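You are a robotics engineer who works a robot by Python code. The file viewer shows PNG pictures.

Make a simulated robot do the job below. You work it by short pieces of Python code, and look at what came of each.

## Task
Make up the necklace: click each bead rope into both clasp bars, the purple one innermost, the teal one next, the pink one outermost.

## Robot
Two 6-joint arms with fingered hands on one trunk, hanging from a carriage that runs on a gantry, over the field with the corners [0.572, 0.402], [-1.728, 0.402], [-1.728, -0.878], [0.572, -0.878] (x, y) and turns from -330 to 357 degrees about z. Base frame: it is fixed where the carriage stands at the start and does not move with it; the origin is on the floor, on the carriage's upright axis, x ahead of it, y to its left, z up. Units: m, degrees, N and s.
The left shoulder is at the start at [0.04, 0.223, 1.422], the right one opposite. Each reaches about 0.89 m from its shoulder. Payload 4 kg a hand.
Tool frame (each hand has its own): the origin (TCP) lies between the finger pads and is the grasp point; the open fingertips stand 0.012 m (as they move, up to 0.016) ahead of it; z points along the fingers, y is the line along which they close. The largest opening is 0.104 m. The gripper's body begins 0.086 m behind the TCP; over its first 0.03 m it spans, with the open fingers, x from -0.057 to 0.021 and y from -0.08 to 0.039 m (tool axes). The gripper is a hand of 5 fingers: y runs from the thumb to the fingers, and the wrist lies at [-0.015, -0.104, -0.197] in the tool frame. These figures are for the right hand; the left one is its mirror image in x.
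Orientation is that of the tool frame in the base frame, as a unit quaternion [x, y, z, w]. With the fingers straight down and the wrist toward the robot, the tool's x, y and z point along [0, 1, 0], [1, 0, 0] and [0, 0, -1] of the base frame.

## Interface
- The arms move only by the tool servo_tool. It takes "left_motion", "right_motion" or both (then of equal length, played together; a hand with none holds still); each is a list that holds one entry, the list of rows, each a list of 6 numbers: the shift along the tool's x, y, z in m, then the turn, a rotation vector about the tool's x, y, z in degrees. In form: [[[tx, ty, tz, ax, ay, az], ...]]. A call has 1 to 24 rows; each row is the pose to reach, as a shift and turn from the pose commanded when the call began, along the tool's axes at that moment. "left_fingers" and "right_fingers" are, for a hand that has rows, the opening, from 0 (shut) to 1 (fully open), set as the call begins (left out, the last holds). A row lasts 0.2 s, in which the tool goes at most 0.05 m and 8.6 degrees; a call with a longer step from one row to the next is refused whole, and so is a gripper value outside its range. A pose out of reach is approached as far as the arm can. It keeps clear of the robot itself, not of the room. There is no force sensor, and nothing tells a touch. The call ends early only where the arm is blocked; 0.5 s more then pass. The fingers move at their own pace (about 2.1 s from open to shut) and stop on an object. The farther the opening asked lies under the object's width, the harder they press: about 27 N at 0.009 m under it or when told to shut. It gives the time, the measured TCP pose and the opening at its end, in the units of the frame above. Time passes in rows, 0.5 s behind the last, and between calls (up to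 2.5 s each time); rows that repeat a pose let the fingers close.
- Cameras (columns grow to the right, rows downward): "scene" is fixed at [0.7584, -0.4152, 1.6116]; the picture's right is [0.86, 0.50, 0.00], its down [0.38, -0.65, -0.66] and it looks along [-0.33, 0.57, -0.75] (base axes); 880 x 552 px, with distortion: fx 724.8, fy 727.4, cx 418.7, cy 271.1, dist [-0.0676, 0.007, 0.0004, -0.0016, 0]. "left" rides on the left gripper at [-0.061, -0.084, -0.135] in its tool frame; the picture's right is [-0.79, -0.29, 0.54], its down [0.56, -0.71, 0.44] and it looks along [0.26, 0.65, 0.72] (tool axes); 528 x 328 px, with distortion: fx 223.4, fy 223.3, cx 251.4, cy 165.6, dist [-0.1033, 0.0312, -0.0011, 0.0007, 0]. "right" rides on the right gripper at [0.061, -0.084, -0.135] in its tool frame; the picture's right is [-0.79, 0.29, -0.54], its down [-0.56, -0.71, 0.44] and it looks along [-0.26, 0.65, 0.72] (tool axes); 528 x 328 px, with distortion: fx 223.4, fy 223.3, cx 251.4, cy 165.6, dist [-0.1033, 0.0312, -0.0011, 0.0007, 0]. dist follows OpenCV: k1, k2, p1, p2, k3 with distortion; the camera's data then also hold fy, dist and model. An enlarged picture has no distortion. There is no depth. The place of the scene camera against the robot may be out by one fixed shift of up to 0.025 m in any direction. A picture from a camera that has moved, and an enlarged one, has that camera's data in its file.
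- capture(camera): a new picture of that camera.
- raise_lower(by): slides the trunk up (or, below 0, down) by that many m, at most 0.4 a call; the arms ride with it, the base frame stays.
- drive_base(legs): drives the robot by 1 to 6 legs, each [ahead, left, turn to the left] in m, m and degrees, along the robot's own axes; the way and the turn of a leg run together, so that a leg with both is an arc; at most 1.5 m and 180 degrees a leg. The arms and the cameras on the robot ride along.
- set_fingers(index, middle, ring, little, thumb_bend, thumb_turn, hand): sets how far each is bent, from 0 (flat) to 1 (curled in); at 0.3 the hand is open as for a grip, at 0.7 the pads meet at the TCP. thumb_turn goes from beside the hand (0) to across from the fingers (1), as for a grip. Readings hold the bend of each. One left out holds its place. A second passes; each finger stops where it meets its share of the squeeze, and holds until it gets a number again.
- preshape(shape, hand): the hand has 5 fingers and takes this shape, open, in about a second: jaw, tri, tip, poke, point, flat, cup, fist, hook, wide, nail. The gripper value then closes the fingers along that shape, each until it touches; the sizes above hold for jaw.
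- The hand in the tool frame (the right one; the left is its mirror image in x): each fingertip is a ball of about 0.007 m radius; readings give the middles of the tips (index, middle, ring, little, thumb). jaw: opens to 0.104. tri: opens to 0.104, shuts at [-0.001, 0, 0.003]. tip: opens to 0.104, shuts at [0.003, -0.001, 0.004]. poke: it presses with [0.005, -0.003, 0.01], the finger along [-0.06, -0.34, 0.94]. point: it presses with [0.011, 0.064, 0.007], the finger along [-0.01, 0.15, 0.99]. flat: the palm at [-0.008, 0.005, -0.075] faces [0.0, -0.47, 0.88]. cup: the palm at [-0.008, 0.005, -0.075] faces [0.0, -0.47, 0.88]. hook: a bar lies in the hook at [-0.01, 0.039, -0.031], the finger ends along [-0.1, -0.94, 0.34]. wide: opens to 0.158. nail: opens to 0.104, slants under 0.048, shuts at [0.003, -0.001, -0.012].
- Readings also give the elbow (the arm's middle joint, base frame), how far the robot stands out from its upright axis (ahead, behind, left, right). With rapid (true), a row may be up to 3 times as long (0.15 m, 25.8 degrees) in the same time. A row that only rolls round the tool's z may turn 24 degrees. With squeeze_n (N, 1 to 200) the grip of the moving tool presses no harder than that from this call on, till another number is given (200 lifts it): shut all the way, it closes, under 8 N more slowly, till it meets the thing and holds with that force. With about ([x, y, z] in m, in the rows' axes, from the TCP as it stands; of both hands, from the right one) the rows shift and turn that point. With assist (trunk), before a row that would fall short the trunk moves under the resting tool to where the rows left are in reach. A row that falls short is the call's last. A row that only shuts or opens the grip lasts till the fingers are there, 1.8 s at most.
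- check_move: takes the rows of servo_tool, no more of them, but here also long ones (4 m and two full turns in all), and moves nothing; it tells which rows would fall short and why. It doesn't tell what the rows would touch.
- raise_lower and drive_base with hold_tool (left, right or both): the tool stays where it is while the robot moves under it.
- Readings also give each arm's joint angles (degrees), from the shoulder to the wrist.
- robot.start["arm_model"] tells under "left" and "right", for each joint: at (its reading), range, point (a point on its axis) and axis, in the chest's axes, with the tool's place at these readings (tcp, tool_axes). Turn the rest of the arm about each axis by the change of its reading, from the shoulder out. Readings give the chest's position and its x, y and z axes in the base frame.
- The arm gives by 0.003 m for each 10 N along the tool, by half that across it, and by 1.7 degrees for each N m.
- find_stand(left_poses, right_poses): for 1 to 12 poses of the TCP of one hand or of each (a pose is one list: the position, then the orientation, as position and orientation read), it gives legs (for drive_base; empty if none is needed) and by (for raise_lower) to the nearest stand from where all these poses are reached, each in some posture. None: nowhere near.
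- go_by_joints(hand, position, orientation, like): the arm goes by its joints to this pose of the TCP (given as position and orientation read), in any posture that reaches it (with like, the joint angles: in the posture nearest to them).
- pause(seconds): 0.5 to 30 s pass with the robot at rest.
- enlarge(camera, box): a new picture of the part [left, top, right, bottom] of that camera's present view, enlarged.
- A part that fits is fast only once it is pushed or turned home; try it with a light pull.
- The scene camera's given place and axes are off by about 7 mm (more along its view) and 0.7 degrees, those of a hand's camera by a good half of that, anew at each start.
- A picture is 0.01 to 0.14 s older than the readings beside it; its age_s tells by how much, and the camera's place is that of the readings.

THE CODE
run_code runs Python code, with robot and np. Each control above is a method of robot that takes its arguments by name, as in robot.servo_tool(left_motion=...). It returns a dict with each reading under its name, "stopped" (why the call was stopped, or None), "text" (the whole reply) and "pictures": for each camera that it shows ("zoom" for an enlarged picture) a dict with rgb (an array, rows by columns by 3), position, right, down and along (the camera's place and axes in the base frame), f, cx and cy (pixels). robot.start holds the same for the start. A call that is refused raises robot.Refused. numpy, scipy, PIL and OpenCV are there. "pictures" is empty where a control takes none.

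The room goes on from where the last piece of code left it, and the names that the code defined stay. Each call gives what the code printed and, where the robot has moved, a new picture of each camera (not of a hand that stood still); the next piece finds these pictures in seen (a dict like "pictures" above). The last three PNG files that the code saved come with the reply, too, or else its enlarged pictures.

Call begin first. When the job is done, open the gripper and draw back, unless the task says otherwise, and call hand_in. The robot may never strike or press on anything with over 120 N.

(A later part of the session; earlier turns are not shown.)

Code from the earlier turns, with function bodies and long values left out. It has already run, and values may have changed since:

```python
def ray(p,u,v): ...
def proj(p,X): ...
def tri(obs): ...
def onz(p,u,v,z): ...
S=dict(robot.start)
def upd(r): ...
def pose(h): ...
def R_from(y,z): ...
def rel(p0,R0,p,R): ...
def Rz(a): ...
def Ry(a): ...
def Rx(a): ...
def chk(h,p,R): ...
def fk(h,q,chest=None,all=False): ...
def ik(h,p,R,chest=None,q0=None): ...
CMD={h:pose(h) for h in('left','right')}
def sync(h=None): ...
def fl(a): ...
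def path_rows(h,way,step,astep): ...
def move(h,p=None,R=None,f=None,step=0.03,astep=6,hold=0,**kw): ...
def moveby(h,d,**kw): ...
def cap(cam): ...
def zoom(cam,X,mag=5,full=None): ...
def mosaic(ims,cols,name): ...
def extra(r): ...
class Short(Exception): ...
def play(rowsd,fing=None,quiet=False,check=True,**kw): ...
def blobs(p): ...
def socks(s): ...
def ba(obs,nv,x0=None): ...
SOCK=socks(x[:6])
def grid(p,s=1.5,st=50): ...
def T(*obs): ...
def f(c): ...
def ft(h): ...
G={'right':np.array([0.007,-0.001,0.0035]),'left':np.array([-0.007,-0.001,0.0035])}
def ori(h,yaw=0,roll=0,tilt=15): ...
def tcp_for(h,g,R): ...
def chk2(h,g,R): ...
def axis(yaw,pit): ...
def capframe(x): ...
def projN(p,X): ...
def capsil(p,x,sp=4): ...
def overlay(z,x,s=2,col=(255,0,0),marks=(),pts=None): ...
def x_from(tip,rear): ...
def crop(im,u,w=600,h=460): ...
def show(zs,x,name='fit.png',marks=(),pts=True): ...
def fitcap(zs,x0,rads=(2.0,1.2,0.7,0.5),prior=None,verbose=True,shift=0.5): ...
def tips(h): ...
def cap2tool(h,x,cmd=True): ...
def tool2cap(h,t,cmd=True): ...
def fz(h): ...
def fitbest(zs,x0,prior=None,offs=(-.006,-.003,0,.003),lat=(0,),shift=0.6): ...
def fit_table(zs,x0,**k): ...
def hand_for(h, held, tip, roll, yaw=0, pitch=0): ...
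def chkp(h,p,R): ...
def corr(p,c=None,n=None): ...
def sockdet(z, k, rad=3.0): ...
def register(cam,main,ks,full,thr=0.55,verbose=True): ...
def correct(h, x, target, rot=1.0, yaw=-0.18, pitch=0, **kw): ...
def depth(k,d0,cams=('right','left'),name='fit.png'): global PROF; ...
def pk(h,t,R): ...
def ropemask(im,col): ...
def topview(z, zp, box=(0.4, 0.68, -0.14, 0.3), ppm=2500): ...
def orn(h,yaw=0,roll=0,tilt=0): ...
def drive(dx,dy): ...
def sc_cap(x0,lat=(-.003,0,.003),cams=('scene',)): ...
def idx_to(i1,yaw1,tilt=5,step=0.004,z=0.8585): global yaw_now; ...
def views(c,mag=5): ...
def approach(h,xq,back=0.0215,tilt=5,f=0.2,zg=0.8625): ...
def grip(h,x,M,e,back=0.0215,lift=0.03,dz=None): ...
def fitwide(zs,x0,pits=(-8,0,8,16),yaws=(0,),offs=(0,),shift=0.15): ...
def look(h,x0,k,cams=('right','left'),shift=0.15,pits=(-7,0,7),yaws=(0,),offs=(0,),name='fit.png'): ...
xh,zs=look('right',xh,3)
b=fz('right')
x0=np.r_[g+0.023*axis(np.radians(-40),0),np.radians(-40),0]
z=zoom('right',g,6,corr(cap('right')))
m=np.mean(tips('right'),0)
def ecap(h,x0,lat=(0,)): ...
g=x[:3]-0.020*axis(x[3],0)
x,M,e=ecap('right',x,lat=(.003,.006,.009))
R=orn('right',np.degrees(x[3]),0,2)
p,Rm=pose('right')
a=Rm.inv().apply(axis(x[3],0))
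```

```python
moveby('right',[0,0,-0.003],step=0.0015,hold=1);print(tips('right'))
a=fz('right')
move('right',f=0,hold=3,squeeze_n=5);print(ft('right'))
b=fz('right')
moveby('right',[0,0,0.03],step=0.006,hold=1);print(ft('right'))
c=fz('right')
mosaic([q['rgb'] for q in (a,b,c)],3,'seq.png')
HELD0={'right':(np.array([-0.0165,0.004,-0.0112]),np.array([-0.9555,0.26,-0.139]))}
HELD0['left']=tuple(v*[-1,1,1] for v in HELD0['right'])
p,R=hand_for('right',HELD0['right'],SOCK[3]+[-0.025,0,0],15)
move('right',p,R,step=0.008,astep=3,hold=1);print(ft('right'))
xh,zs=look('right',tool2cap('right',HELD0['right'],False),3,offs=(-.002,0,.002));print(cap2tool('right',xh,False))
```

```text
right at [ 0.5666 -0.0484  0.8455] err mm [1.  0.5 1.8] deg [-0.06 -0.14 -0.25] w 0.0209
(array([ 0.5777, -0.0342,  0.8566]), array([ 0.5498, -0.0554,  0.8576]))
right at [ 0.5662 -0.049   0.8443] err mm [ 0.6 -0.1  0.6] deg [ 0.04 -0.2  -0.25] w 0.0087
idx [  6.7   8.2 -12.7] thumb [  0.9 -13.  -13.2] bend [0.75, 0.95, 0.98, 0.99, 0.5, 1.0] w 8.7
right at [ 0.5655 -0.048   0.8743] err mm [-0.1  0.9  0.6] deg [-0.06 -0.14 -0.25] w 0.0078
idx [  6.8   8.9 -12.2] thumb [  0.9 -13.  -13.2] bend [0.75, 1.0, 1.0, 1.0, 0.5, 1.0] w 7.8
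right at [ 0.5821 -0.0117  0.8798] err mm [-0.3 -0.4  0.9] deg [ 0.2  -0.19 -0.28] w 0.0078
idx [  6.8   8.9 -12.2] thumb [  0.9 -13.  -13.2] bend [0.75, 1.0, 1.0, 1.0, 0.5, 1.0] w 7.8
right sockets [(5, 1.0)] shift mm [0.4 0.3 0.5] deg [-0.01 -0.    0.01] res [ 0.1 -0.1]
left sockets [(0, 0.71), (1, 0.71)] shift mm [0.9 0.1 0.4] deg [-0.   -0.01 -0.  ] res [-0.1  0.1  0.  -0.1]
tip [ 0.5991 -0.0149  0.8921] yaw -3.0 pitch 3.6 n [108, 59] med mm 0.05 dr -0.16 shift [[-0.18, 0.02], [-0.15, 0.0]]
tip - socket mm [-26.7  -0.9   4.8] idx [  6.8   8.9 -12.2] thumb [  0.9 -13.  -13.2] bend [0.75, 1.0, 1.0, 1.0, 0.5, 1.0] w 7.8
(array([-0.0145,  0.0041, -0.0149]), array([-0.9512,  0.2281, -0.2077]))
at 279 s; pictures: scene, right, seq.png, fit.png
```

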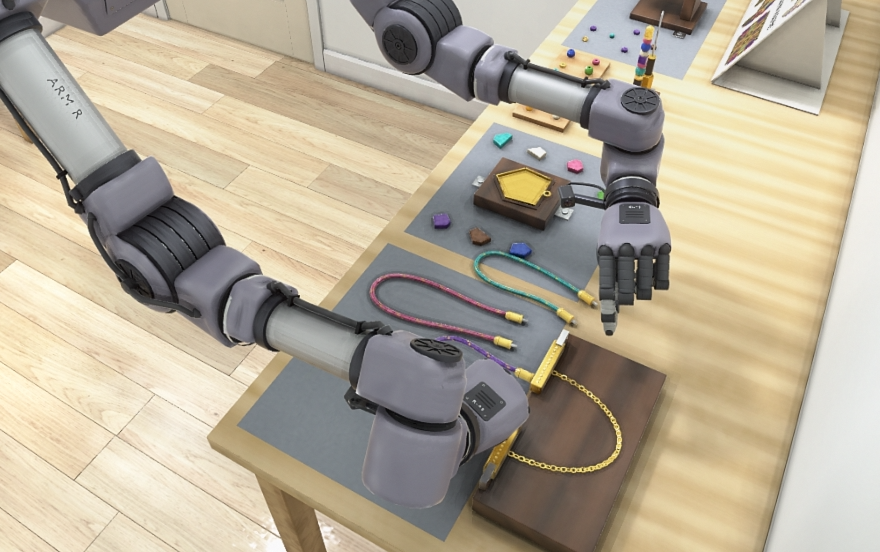

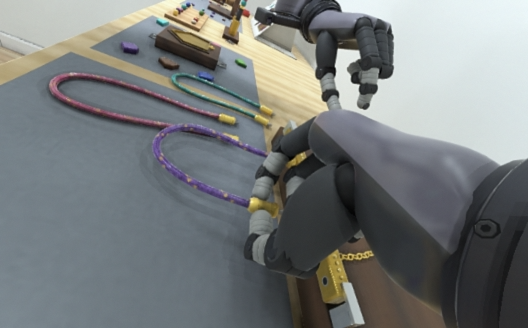

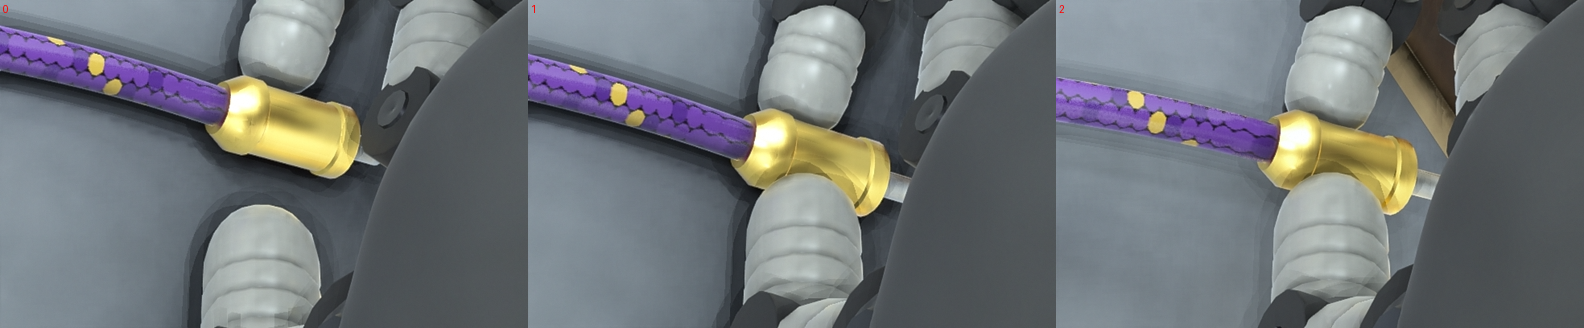

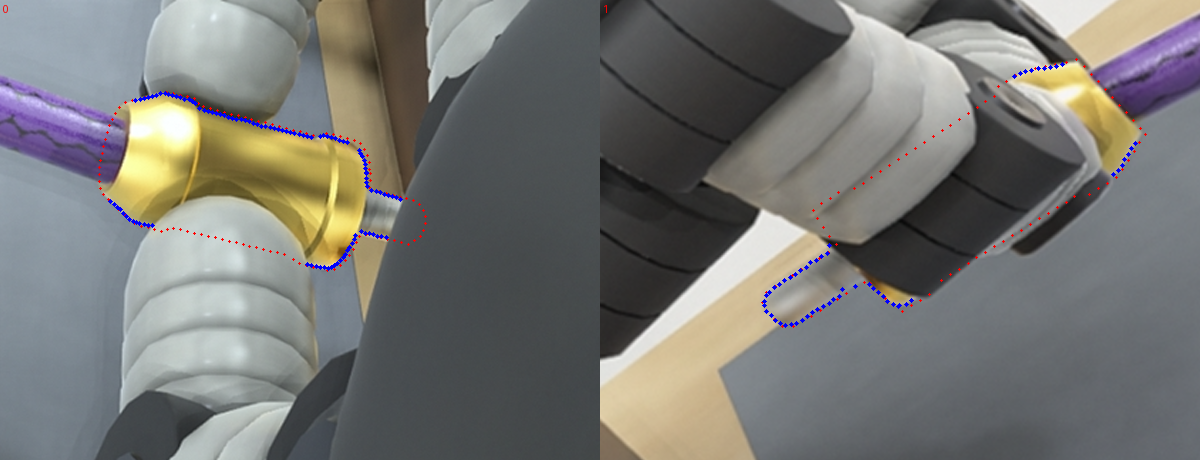

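```python
def rollby(h,tip,deg):
    dR=Rx(deg if h=='right' else -deg);p,R=CMD[h];move(h,np.array(tip)+dR.apply(p-tip),dR*R,step=0.004,astep=2,quiet=True)
x0=correct('right',xh,SOCK[3]+[-0.012,0,0]);rollby('right',x0[:3],7)
xh,zs=look('right',x0,3,pits=(-4,0,4),name='a.png')
x0=correct('right',xh,SOCK[3]+[-0.003,0,0])
xh,zs=look('right',x0,3,pits=(-4,0,4));print(cap2tool('right',xh,False))
```

```text
right at [ 0.5952 -0.0114  0.8758] err mm [-1.  -0.2  0.6] deg [-0.14  0.11 -0.23] w 0.0078
right sockets [] shift mm [0. 0. 0.] deg [0. 0. 0.] res []
left sockets [(0, 0.71), (1, 0.7)] shift mm [1.  0.1 0.4] deg [-0.   -0.01  0.  ] res [-0.1  0.1  0.  -0. ]
tip [ 0.6139 -0.0136  0.8872] yaw -0.6 pitch 1.7 n [104, 71] med mm 0.08 dr -0.20 shift [[-0.33, 0.0], [-0.25, 0.08]]
tip - socket mm [-11.9   0.4  -0. ] idx [  6.8   8.9 -12.2] thumb [  0.9 -13.  -13.2] bend [0.75, 1.0, 1.0, 1.0, 0.5, 1.0] w 7.8
Traceback (most recent call last):
  File "code72", line 6, in <module>
    x0=correct('right',xh,SOCK[3]+[-0.003,0,0])
  File "code41", line 8, in correct
    move(h,p2,dR*R,**kw)
    ~~~~^^^^^^^^^^^^^^^^
  File "code6", line 38, in move
    return play({h:rows},None if f is None else {h:f},**kw)
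  File "code12", line 18, in play
    if 'fall short' in t: raise Short(t)
                          ^^^^^^^^^^^^^^
Short: right hand would fall short: row 3, 4 (row 3: the arm is stretched; short by 0.004 m and 1.0 degrees; the last pose is in reach with the trunk moved by -0.15 m; with assist the robot looks for a place from which the rows are in reach)
right fingertips at the last pose, as now bent (base frame): [[0.603, -0.006, 0.892], [0.627, -0.034, 0.924], [0.644, -0.042, 0.925], [0.66, -0.048, 0.923], [0.604, -0.027, 0.886]]
at 282 s; pictures: scene, right, a.png
```

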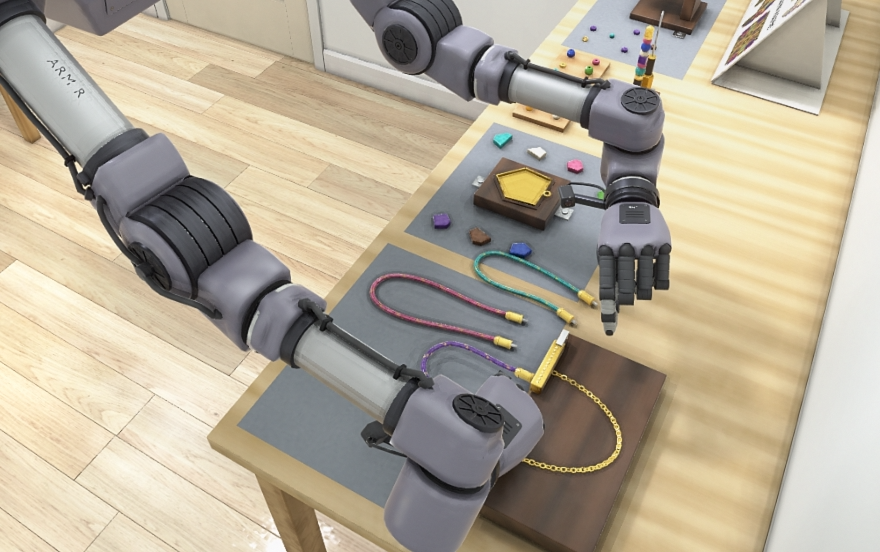

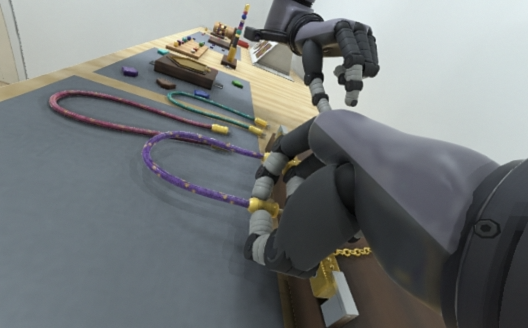

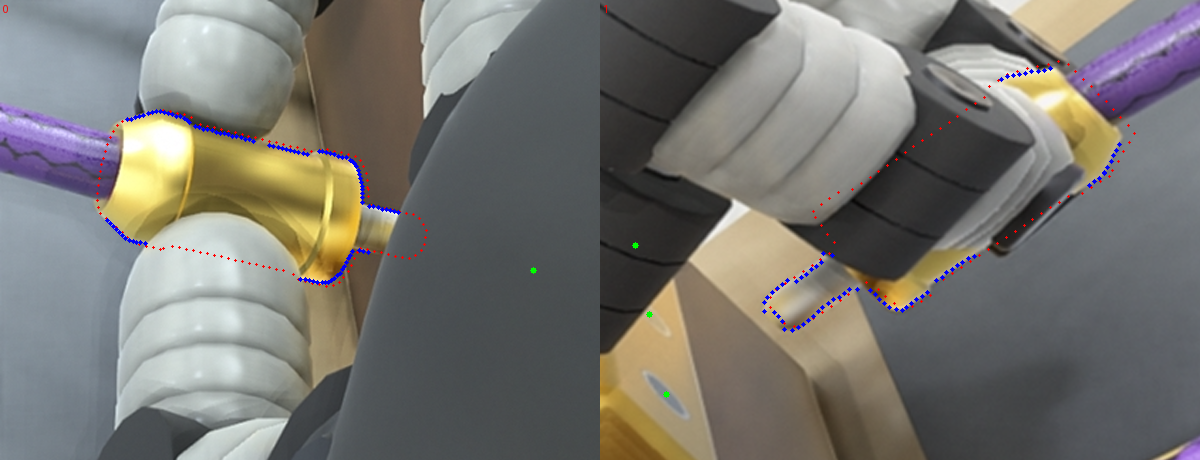

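```python
held=cap2tool('right',xh,False)
drive(0.06,-0.06)
xh,zs=look('right',tool2cap('right',held,False),3,pits=(-4,0,4),name='a.png')
x0=correct('right',xh,SOCK[3]+[-0.005,0,0])
f=cap('right');za=zoom('right',SOCK[5],4,corr(f));zb=zoom('right',SOCK[2],4,corr(f));zc=zoom('right',SOCK[3],4,corr(f))
mosaic([overlay(z,None,1.2,marks=SOCK) for z in (za,zb,zc)],3,'seq.png')
```

```text
[] [0.078, 0.0912, 1.332] [28.7, 1.5, 0.0, 71.8, 59.5, -97.7, -63.3] [27.1, 1.0, 0.0, 75.5, 79.3, -72.3, -85.3] {'left': array([0.3, 1.3, 0.3]), 'right': array([-0.9,  2.1, -1.3])}
right sockets [(5, 0.63)] shift mm [ 0.5 -0.5  0.1] deg [-0.  0.  0.] res [0.1 0. ]
left sockets [(0, 0.71), (1, 0.71)] shift mm [-1.4 -0.7  0.5] deg [-0.01  0.03 -0.01] res [-0.1  0.   0.2 -0.2]
tip [ 0.6154 -0.0113  0.8868] yaw 1.9 pitch 11.8 n [103, 47] med mm 0.10 dr -0.12 shift [[-0.12, 0.01], [-0.1, 0.02]]
tip - socket mm [-10.4   2.7  -0.5] idx [  6.6   8.4 -13.1] thumb [  0.  -13.1 -13.3] bend [0.75, 1.0, 1.0, 1.0, 0.5, 1.0] w 6.7
right at [ 0.5996 -0.0105  0.8817] err mm [-0.  -0.7  1.7] deg [ 0.04  0.07 -0.04] w 0.0061
at 287 s; pictures: scene, right, a.png, seq.png
```

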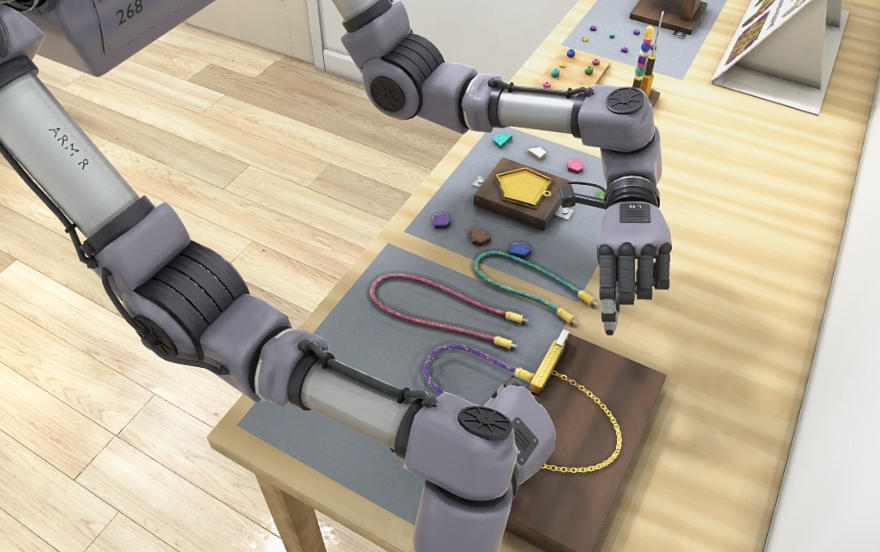

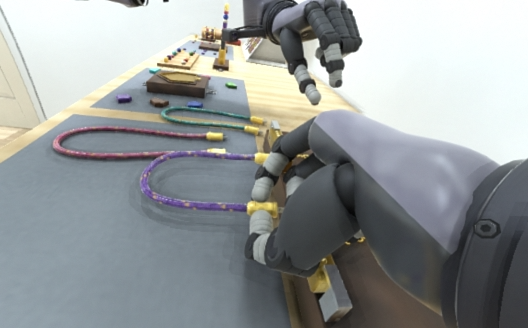

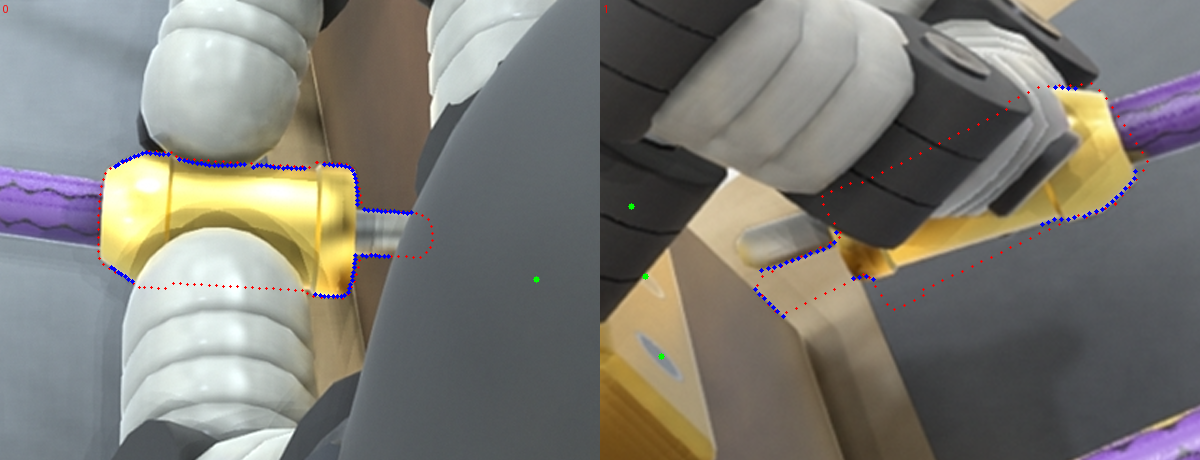

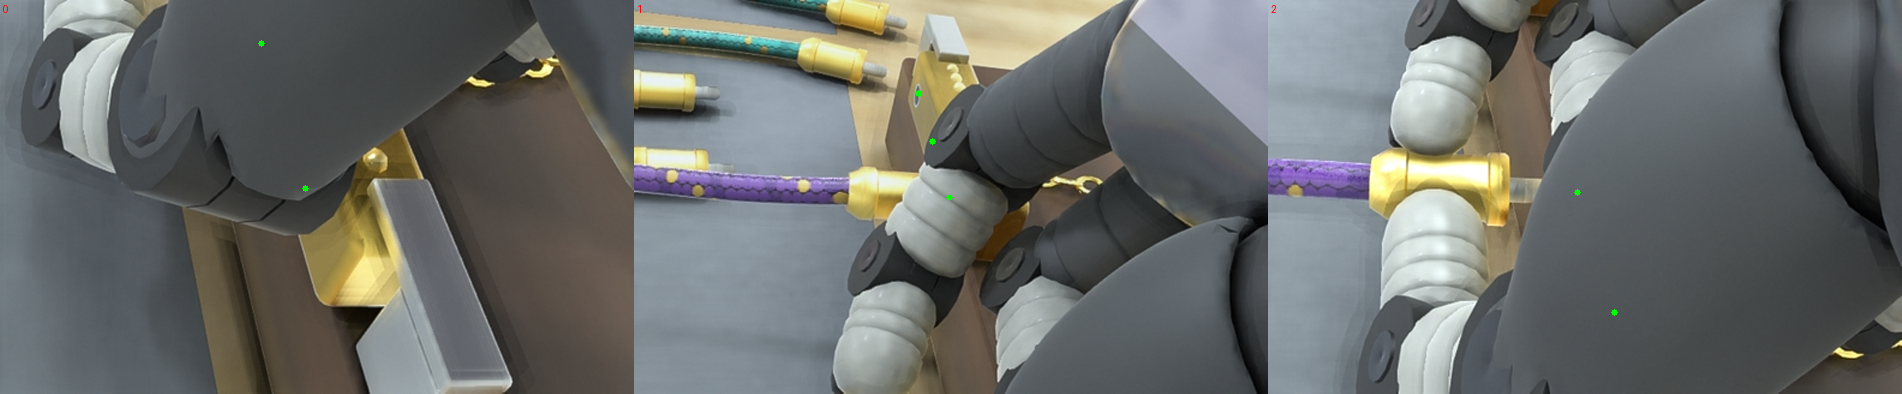

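```python
moveby('right',[-0.018,0,0.002],step=0.004,hold=1)
x0=x0.copy();x0[0]-=0.018;x0[2]+=0.002
xh,zs=look('right',x0,3,pits=(0,6,12,18),yaws=(-6,0));print(cap2tool('right',xh,False))
```

```text
right at [ 0.5805 -0.0099  0.881 ] err mm [-1.1 -0.1 -1. ] deg [-0.1   0.11 -0.12] w 0.0056
right sockets [(5, 0.98)] shift mm [-0.4  0.4 -0. ] deg [ 0. -0. -0.] res [-0. -0.]
left sockets [(0, 0.71), (1, 0.71)] shift mm [-1.3 -0.6  0.6] deg [-0.02  0.03 -0.01] res [ 0.   0.1  0.1 -0.3]
tip [ 0.6016 -0.0168  0.893 ] yaw -9.4 pitch 10.4 n [111, 88] med mm 0.06 dr -0.15 shift [[-0.15, 0.01], [-0.1, 0.06]]
tip - socket mm [-24.1  -2.8   5.8] idx [  7.2   8.  -12.1] thumb [  0.1 -11.9 -14.1] bend [0.75, 0.98, 1.0, 1.0, 0.5, 1.0] w 5.6
(array([-0.014 ,  0.0036, -0.0208]), array([-0.7869,  0.2139, -0.5788]))
at 288 s; pictures: scene, right, fit.png
```

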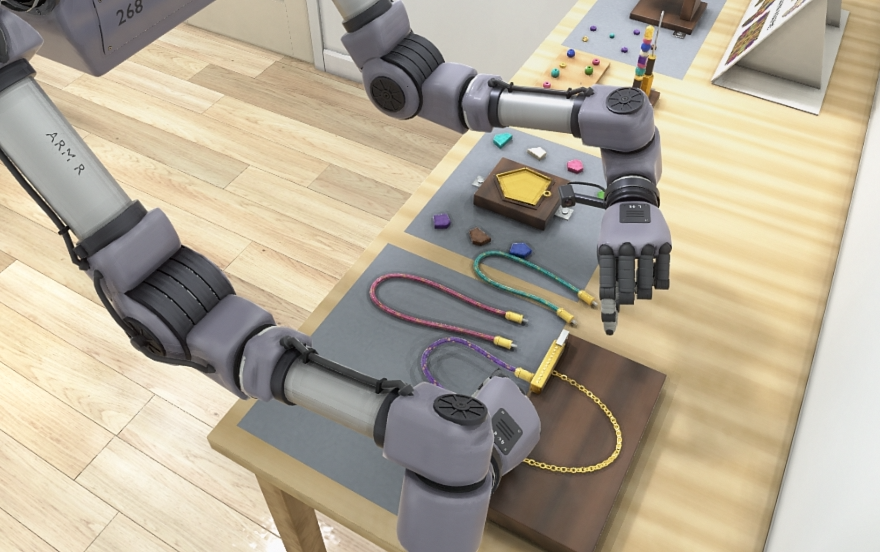

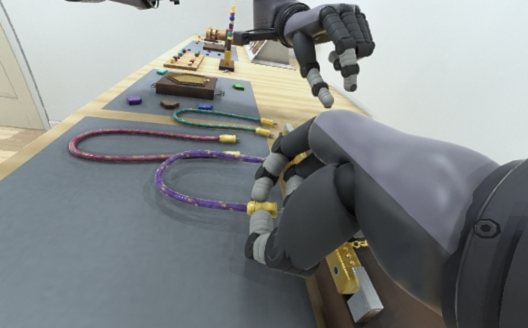

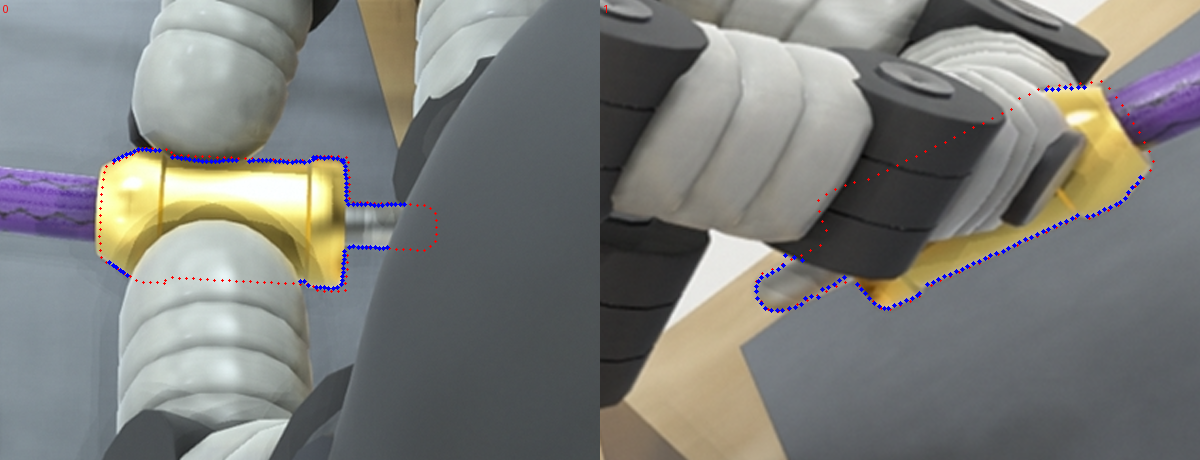

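```python
R=orn('right',-40,0,0);g=np.array([0.556,-0.040,0.887])
print(chk2('right',g,R))
upd(robot.preshape(shape='nail',hand='left'));move('left',f=0.15,hold=8,quiet=True);print(ft('left'))
r=upd(robot.set_fingers(hand='left',thumb_turn=0.945));print(ft('left'),S['left_shape'])
r=upd(robot.set_fingers(hand='left',index=0.75));print(ft('left'),S['left_shape'])
r=upd(robot.set_fingers(hand='left',thumb_bend=0.55));print(ft('left'),S['left_shape'])
```

```text
("right hand would fall short: row 1 (row 1: the arm would meet the robot's body; short by 0.005 m and 7.0 degrees; another posture of the arm reaches the last pose; with a", (array([  5.9, -15.2,   0. , 106.9,   6.9, -83.1, -37.5]), 0.0))
idx [ -6.8  14.  -11.9] thumb [  0.3 -16.3 -11.8] bend [0.73, 0.93, 0.95, 0.96, 0.5, 1.0] w 14.7
idx [ -6.8  14.  -11.9] thumb [ -8.9 -17.5 -12.8] bend [0.73, 0.93, 0.95, 0.96, 0.5, 0.95] w 16.1 fingers
idx [-5.1 -6.5 -9.9] thumb [ -9.3 -18.  -10.9] bend [0.77, 0.93, 0.95, 0.96, 0.5, 0.95] w 0.0 fingers
idx [-5.2 -3.9 -3.7] thumb [ -7.7 -28.4   3.9] bend [0.75, 0.93, 0.95, 0.96, 0.53, 0.95] w 9.5 fingers
at 296 s; pictures: scene, left
```

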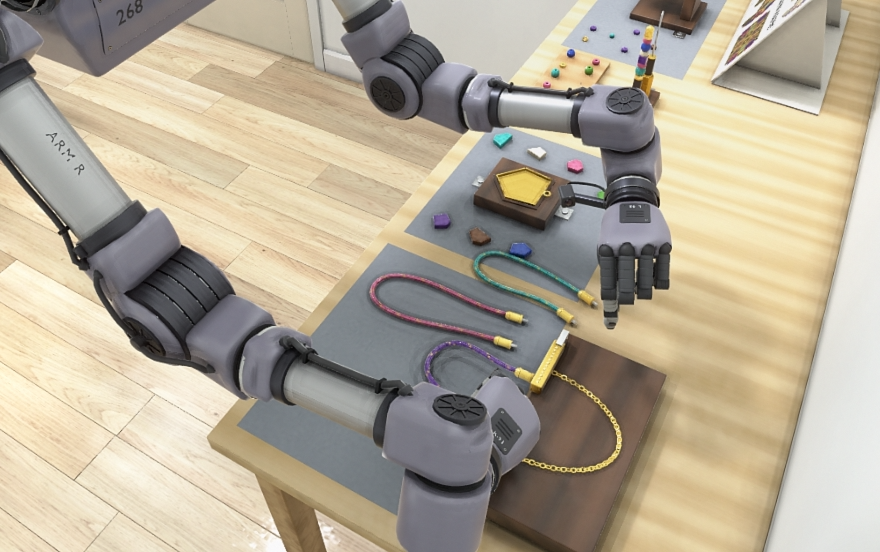

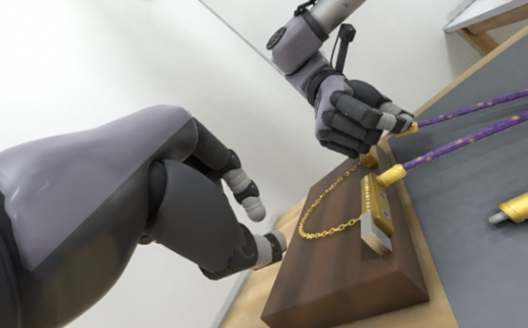

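```python
upd(robot.preshape(shape='nail',hand='left'));move('left',f=0.2,hold=6,quiet=True)
for yw in (-20,-10,0):
    print(yw,chk2('right',[0.556,-0.035,0.887],orn('right',yw,0,0)),chk2('right',[0.556,-0.035,0.857],orn('right',yw,0,0)))
R=orn('right',-10,0,0);g=np.array([0.556,-0.035,0.887])
move('right',tcp_for('right',g,R),R,step=0.006,astep=3);print(ft('right'))
g[2]=0.8572
move('right',tcp_for('right',g,R),R,step=0.003,hold=1);print(ft('right'),tips('right'))
x0=np.r_[g+0.021*axis(np.radians(-10),0),np.radians(-10),0]
x,M,e=ecap('right',x0,lat=(-.002,0,.002))
```

```text
-20 ('every row is in reach', (array([ 10.4, -10.6,   0. , 103.5,  19.6, -91.9, -51.6]), 0.0)) ('every row is in reach', (array([  9.3,  -9.8,   0. ,  99.3,  20.4, -87. , -53.4]), 0.0))
-10 ('every row is in reach', (array([ 13. ,  -8.7,   0. , 100.9,  24.9, -96.4, -58.6]), 0.0)) ('every row is in reach', (array([ 12. ,  -8.1,   0. ,  96.6,  25.3, -91.7, -60.8]), 0.0))
0 ('every row is in reach', (array([  15.7,   -7.4,    0. ,   97.6,   28.9, -101. ,  -65.8]), 0.0)) ('every row is in reach', (array([ 14.9,  -7. ,   0. ,  93.2,  29. , -96.5, -68.5]), 0.0))
right at [ 0.5596 -0.0359  0.8759] err mm [-0.7 -0.6  1.4] deg [ 0.25  0.06 -0.01] w 0.0039
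idx [  6.5   6.6 -10.9] thumb [  0.3 -11.9 -13.6] bend [0.75, 0.99, 1.0, 1.0, 0.5, 1.0] w 3.9
right at [ 0.5612 -0.0357  0.8487] err mm [ 0.9 -0.4  4. ] deg [-0.02 -0.11 -0.01] w 0.0047
idx [  5.6   7.3 -12.3] thumb [  0.4 -13.  -12.8] bend [0.75, 0.99, 1.0, 1.0, 0.5, 1.0] w 4.7 (array([ 0.559 , -0.0267,  0.861 ]), array([ 0.5555, -0.0474,  0.8615]))
tip [ 0.5798 -0.0435  0.8556] yaw -16.3 pitch -0.0 n [76] med mm 0.06 dr -0.06 shift [[-0.0, 0.0]]
G in cap frame mm [-24.3   1.3   5.5] idx [  5.6   7.3 -12.3] thumb [  0.4 -13.  -12.8] bend [0.75, 0.99, 1.0, 1.0, 0.5, 1.0] w 4.7
at 305 s; pictures: scene, right, left, fit.png
```

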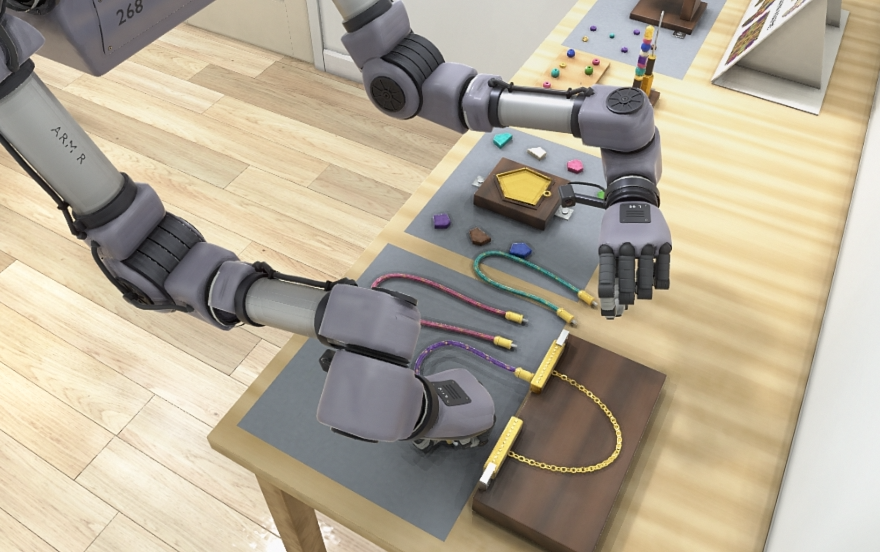

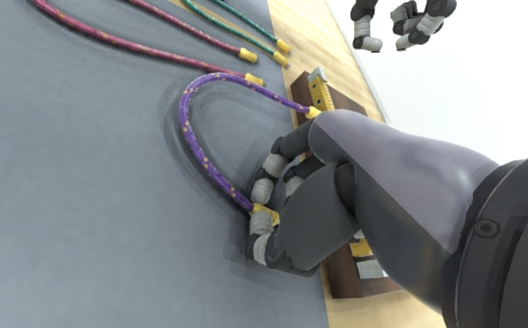

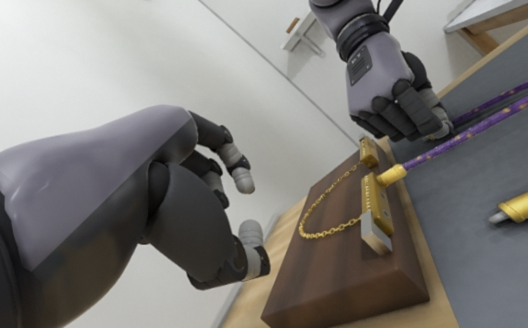

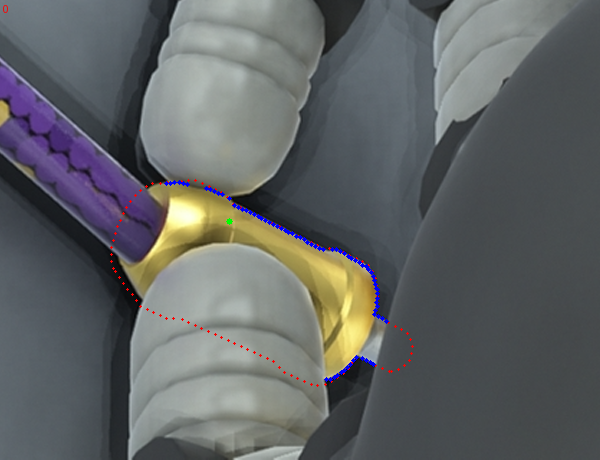

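```python
moveby('right',[0,0,0.003],step=0.002,quiet=True)
move('right',f=0.17,hold=6)
x,M,e=ecap('right',x,lat=(0,.003,.006))
```

```text
right at [ 0.5599 -0.0353  0.8484] err mm [-0.4 -0.   0.7] deg [-0.02 -0.11 -0.01] w 0.0182
tip [ 0.5762 -0.0528  0.8556] yaw -44.5 pitch 0.1 n [81] med mm 0.03 dr -0.17 shift [[-0.0, 0.0]]
G in cap frame mm [-27.1  -1.8   5.3] idx [  6.8  15.3 -12.4] thumb [  0.3 -16.9 -13.5] bend [0.72, 0.93, 0.95, 0.96, 0.5, 1.0] w 18.2
at 308 s; pictures: scene, right, fit.png
```

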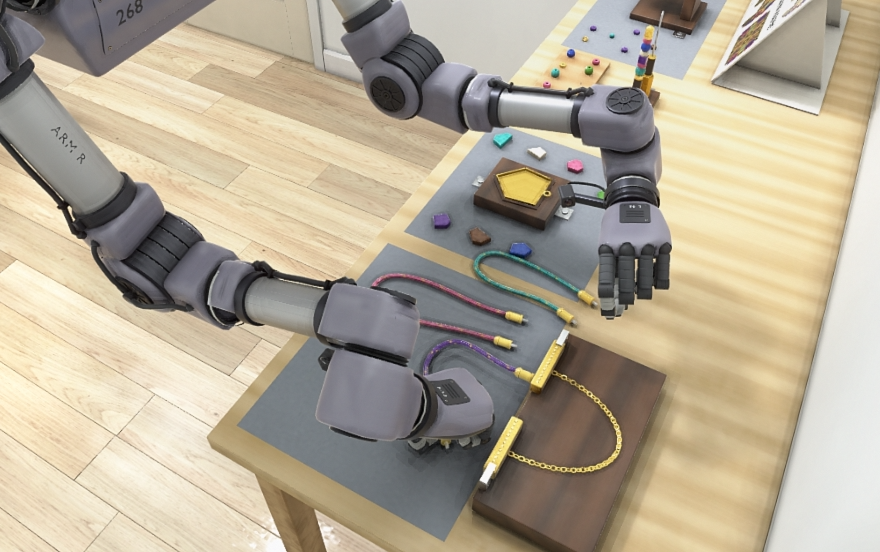

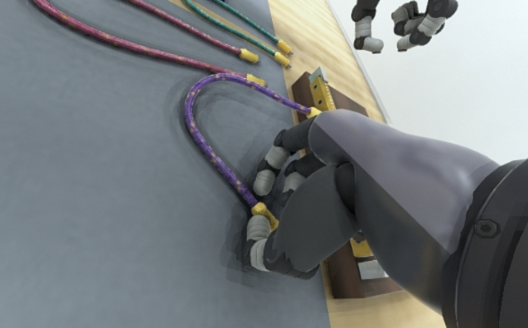

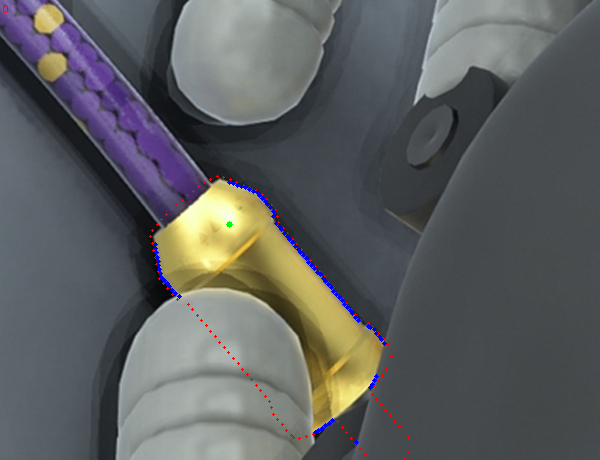

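```python
moveby('right',[0,0,0.03],step=0.006,quiet=True)
def margin(h,p,R,ch):
    q,e=ik(h,p,R,ch,[25,0,0,80,40,-85,-70]);lim=np.interp(q[0],[5,20,31,40,55],[-11,-13,-16,-18,-21])
    return q,e,min(q[1]-lim,(q[3]-30)/2,q[5]+115,140-q[3])-e*50
def best_stand(items,xs=np.arange(-0.06,0.13,0.03),ys=np.arange(-0.09,0.3,0.03),zs_=(1.33,1.27)):
    out=[]
    for cx in xs:
        for cy in ys:
            for cz in zs_:
                m=99
                for h,p,R in items:
                    m=min(m,margin(h,p,R,[cx,cy,cz])[2])
                    if m<0: break
                out.append((round(m,1),round(cx,2),round(cy,2),cz))
    return sorted(out)[::-1][:5]
Rg=orn('right',-45,0,0)
items=[('right',tcp_for('right',[0.561,-0.038,0.857],Rg),Rg),('right',*hand_for('right',HELD0['right'],SOCK[3]+[0.012,0,0],5)),('right',*hand_for('right',HELD0['right'],SOCK[3]+[-0.025,0,0],5)),('left',*CMD['left'])]
print(best_stand(items,ys=np.arange(0.06,0.25,0.03)))
```

```text
[(np.float64(10.6), np.float64(0.0), np.float64(0.18), 1.27), (np.float64(9.5), np.float64(0.03), np.float64(0.18), 1.33), (np.float64(8.7), np.float64(0.0), np.float64(0.15), 1.27), (np.float64(7.9), np.float64(0.03), np.float64(0.15), 1.33), (np.float64(7.9), np.float64(0.0), np.float64(0.21), 1.27)]
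at 309 s; pictures: scene, right
```

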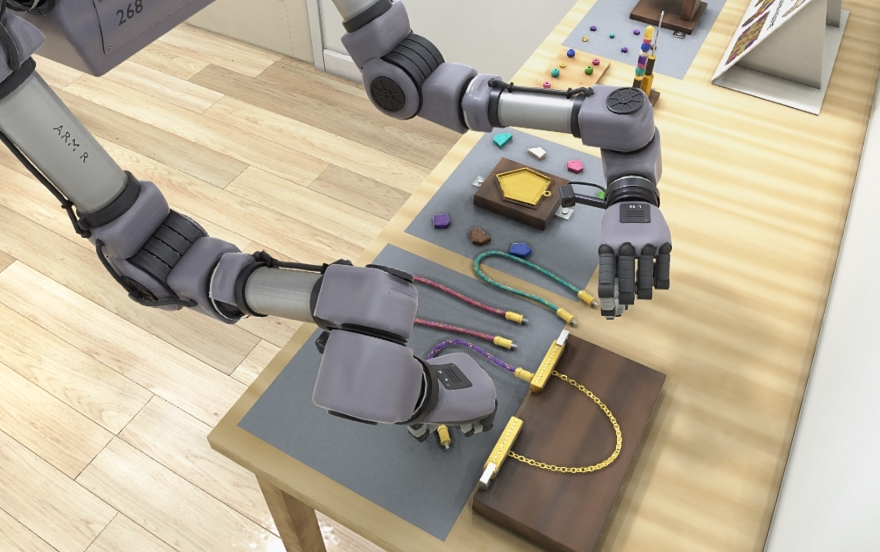

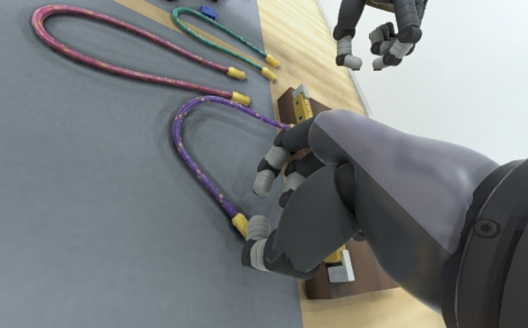

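```python
def stand(cx,cy,cz=None):
    c=S['chest position']
    drive(cx-c[0],cy-c[1])
    if cz is not None and abs(cz-c[2])>0.01:
        r=upd(robot.raise_lower(by=float(cz-c[2]),hold_tool='both'));print(extra(r),S['chest position'],S['left_elbow'],S['right_elbow']);sync()
stand(0.01,0.16,1.28)
x0=x.copy();xq,zs=sc_cap(x0,lat=(-.004,0,.004),cams=('scene','right'))
def approach(h,xq,back=0.020,tilt=2,f=0.2,zg=0.8615):
    R=orn(h,np.degrees(xq[3]),0,tilt);g=xq[:3]-back*axis(xq[3],0);g[2]=zg
    move(h,tcp_for(h,g+[0,0,0.03],R),R,f=f,hold=1,squeeze_n=5)
    move(h,tcp_for(h,g,R),R,step=0.008,hold=1)
    return ecap(h,xq,lat=(-.002,0,.002))
x,M,e=approach('right',xq)
```

```text
[] [0.0107, 0.1607, 1.3322] [24.6, 3.0, 0.0, 85.3, 36.2, -92.5, -59.7] [45.6, -5.5, 0.0, 43.5, 78.9, -65.9, -98.7] {'left': array([ 0.7, -0.7,  0.4]), 'right': array([ 0.2, -0.6, -0.1])}
[] [0.0103, 0.1602, 1.2799] [0.3001, 0.3446, 1.048] [0.2277, -0.0821, 0.9847]
tip [ 0.5746 -0.0538  0.8555] yaw -48.0 pitch 0.5 n [107, 68] med mm 0.08 dr -0.23 shift [[-0.32, 0.51], [0.08, -0.38]]
right at [ 0.5655 -0.0433  0.8796] err mm [ 0.8 -1.2  0.4] deg [-0.15  0.18  0.01] w 0.0193
right at [ 0.5658 -0.042   0.8474] err mm [ 1.1  0.1 -1.8] deg [-0.05  0.12  0.01] w 0.0193
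tip [ 0.5761 -0.0541  0.856 ] yaw -46.4 pitch 0.3 n [119] med mm 0.08 dr -0.11 shift [[0.0, 0.0]]
G in cap frame mm [-20.6   0.6   3.8] idx [  7.4  15.6 -12.4] thumb [  0.8 -17.5 -12.8] bend [0.72, 0.93, 0.95, 0.96, 0.5, 1.0] w 19.3
at 317 s; pictures: scene, right, fit.png
```

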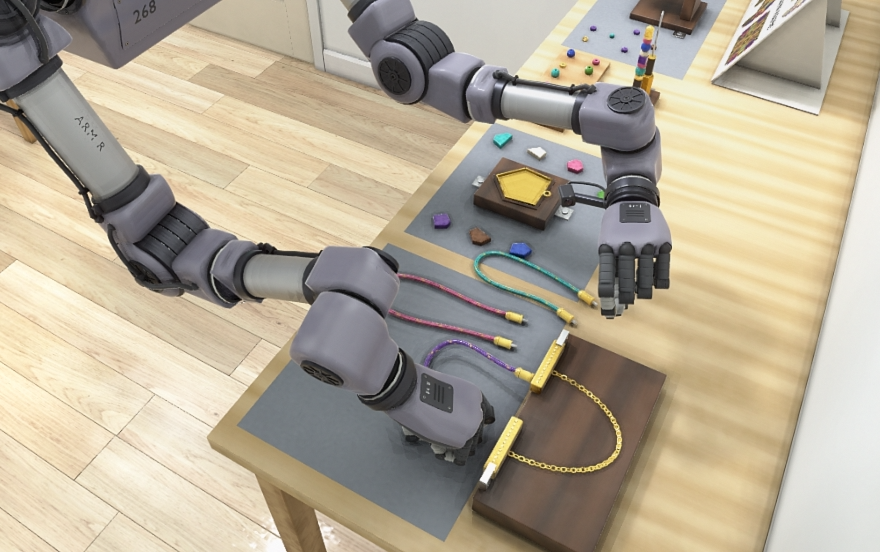

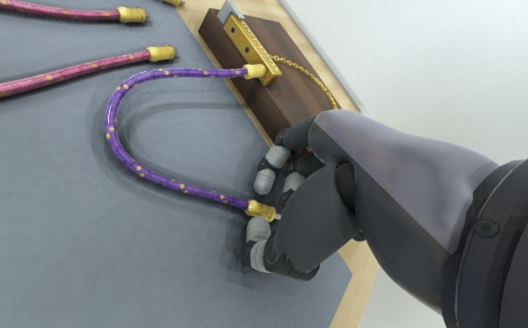

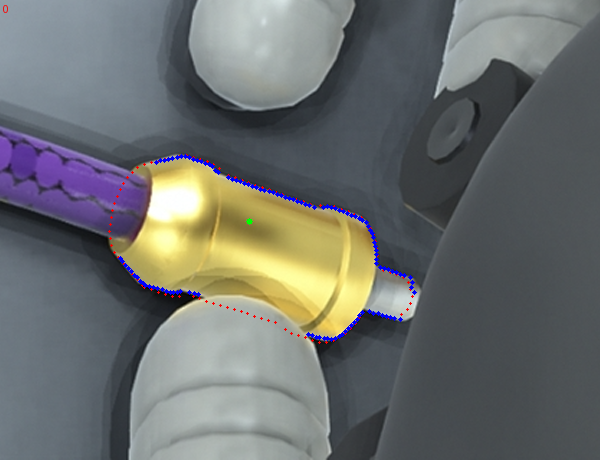

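```python
moveby('right',M[:,0]*0.0013+[0,0,-0.0048],step=0.0015,hold=1);print(tips('right'))
a=fz('right')
move('right',f=0,hold=3,squeeze_n=5);print(ft('right'))
b=fz('right')
move('right',f=0,hold=4,squeeze_n=18);print(ft('right'))
c=fz('right')
moveby('right',[0,0,0.03],step=0.005,hold=1);print(ft('right'))
d=fz('right')
mosaic([q['rgb'] for q in (a,b,c,d)],2,'seq.png')
H1=(np.array([-0.0155,0.004,-0.0112]),np.array([-0.965,0.26,0.0]))
x0=tool2cap('right',H1,False);zs=[zoom(cn,x0[:3]-0.012*axis(*x0[3:]),6,corr(cap(cn))) for cn in('right','left')]
xh=fitwide(zs,x0,pits=(0,7),offs=(-.002,0,.002),shift=0.6);show(zs,xh);held=cap2tool('right',xh,False);print(held)
```

```text
right at [ 0.5672 -0.0447  0.8452] err mm [ 1.6 -1.6  0.8] deg [-0.05  0.12  0.01] w 0.0209
(array([ 0.5772, -0.0305,  0.8574]), array([ 0.5511, -0.0519,  0.8579]))
right at [ 0.5675 -0.0448  0.8448] err mm [ 1.9 -1.7  0.4] deg [0.05 0.06 0.17] w 0.0083
idx [  6.9   7.1 -12. ] thumb [  0.9 -13.  -13.3] bend [0.75, 0.95, 0.97, 0.99, 0.5, 1.0] w 8.3
right at [ 0.5672 -0.0442  0.8435] err mm [ 1.6 -1.1 -0.9] deg [0.05 0.06 0.17] w 0.006
idx [  7.2   6.7 -12.3] thumb [ -1.2 -10.9 -13.9] bend [0.75, 1.0, 1.0, 1.0, 0.5, 1.0] w 6.0
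right at [ 0.5658 -0.0435  0.8747] err mm [ 0.2 -0.4  0.3] deg [0.05 0.06 0.17] w 0.006
idx [  7.2   6.7 -12.3] thumb [ -1.2 -10.9 -13.9] bend [0.75, 1.0, 1.0, 1.0, 0.5, 1.0] w 6.0
tip [ 0.5788 -0.0555  0.8865] yaw -39.0 pitch 7.1 n [116, 83] med mm 0.06 dr -0.16 shift [[-0.27, 0.05], [-0.15, -0.04]]
(array([-0.0171,  0.0059, -0.0112]), array([-0.9179,  0.3863, -0.0908]))
at 322 s; pictures: scene, right, seq.png, fit.png
```

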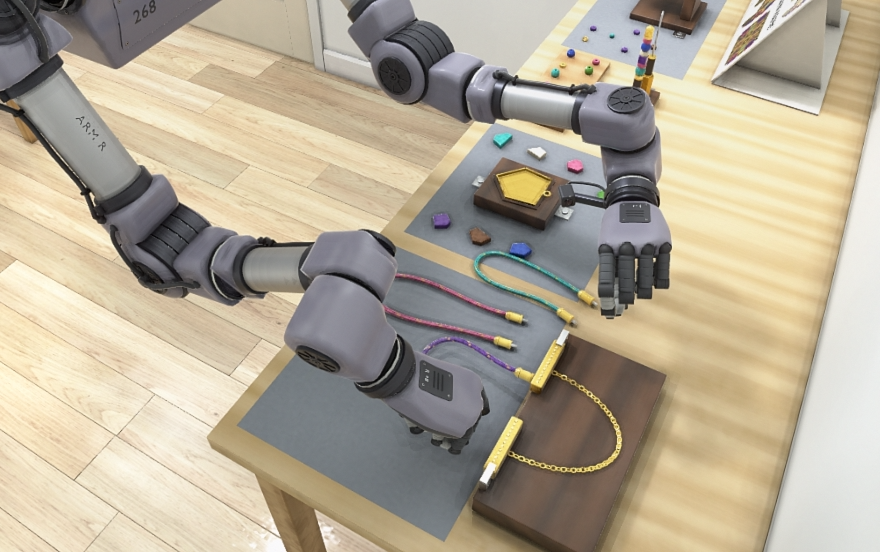

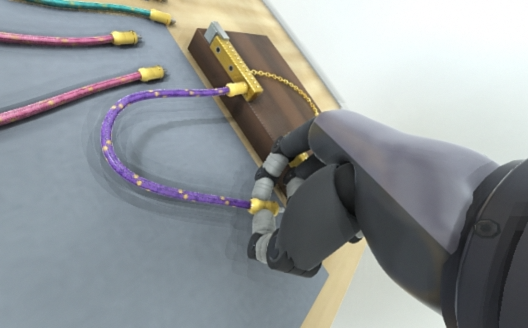

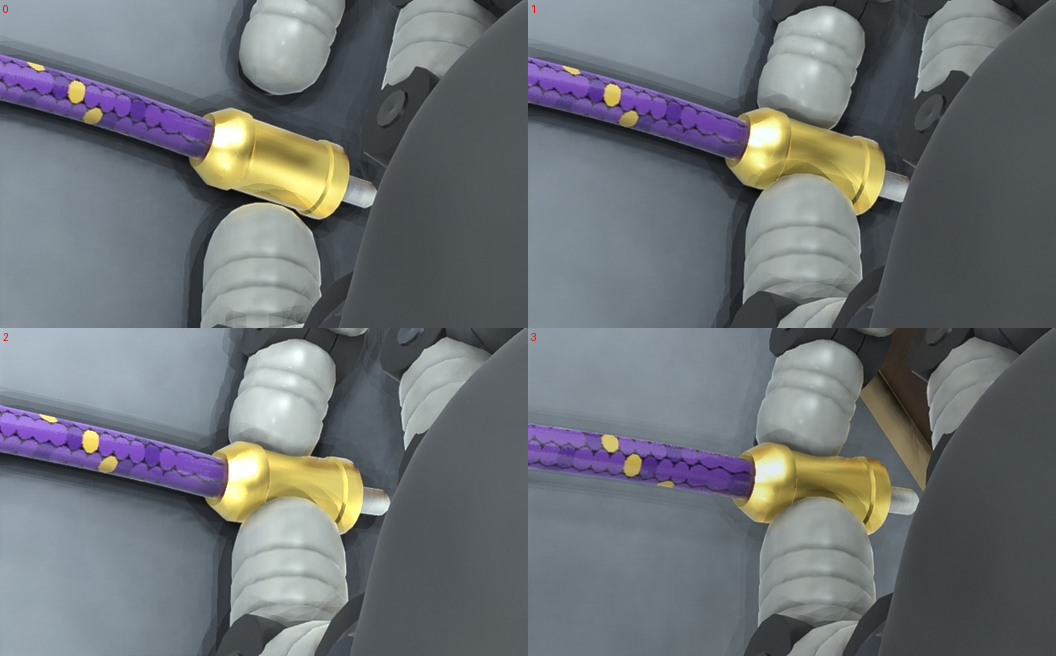

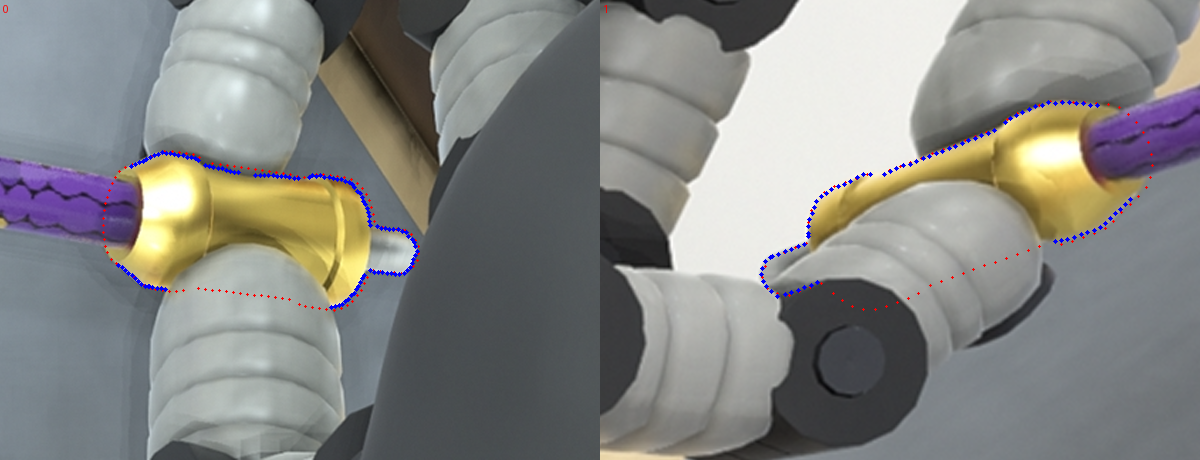

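```python
p,R=hand_for('right',held,SOCK[3]+[-0.015,0,0],8)
move('right',p,R,step=0.005,astep=2.5,hold=1);print(ft('right'))
xh,zs=look('right',tool2cap('right',held,False),3,pits=(-4,0,5,10),yaws=(-5,0));print(cap2tool('right',xh,False))
```

```text
right at [ 0.5925 -0.0118  0.8774] err mm [ 0.7 -0.3 -0.6] deg [ 0.07 -0.03 -0.12] w 0.0048
idx [  7.4   7.2 -11.9] thumb [ -0.1 -12.3 -13.9] bend [0.75, 1.0, 1.0, 1.0, 0.5, 1.0] w 4.8
right sockets [(0, 0.91), (1, 0.95), (5, 0.57)] shift mm [-0.4  0.5 -0.3] deg [ 0.02  0.   -0.01] res [ 0.2 -0.1 -0.1  0.1 -0.1 -0. ]
left sockets [(0, 0.7), (1, 0.71)] shift mm [-1.4 -0.7  0.6] deg [-0.02  0.03 -0.01] res [-0.1  0.1  0.2 -0.3]
tip [ 0.6087 -0.0161  0.8898] yaw -5.5 pitch 4.3 n [104, 55] med mm 0.07 dr -0.20 shift [[-0.16, 0.02], [-0.13, -0.01]]
tip - socket mm [-17.1  -2.1   2.6] idx [  7.4   7.2 -11.9] thumb [ -0.1 -12.3 -13.9] bend [0.75, 1.0, 1.0, 1.0, 0.5, 1.0] w 4.8
(array([-0.0148,  0.0035, -0.0143]), array([-0.936 ,  0.3043, -0.1766]))
at 326 s; pictures: scene, right, fit.png
```

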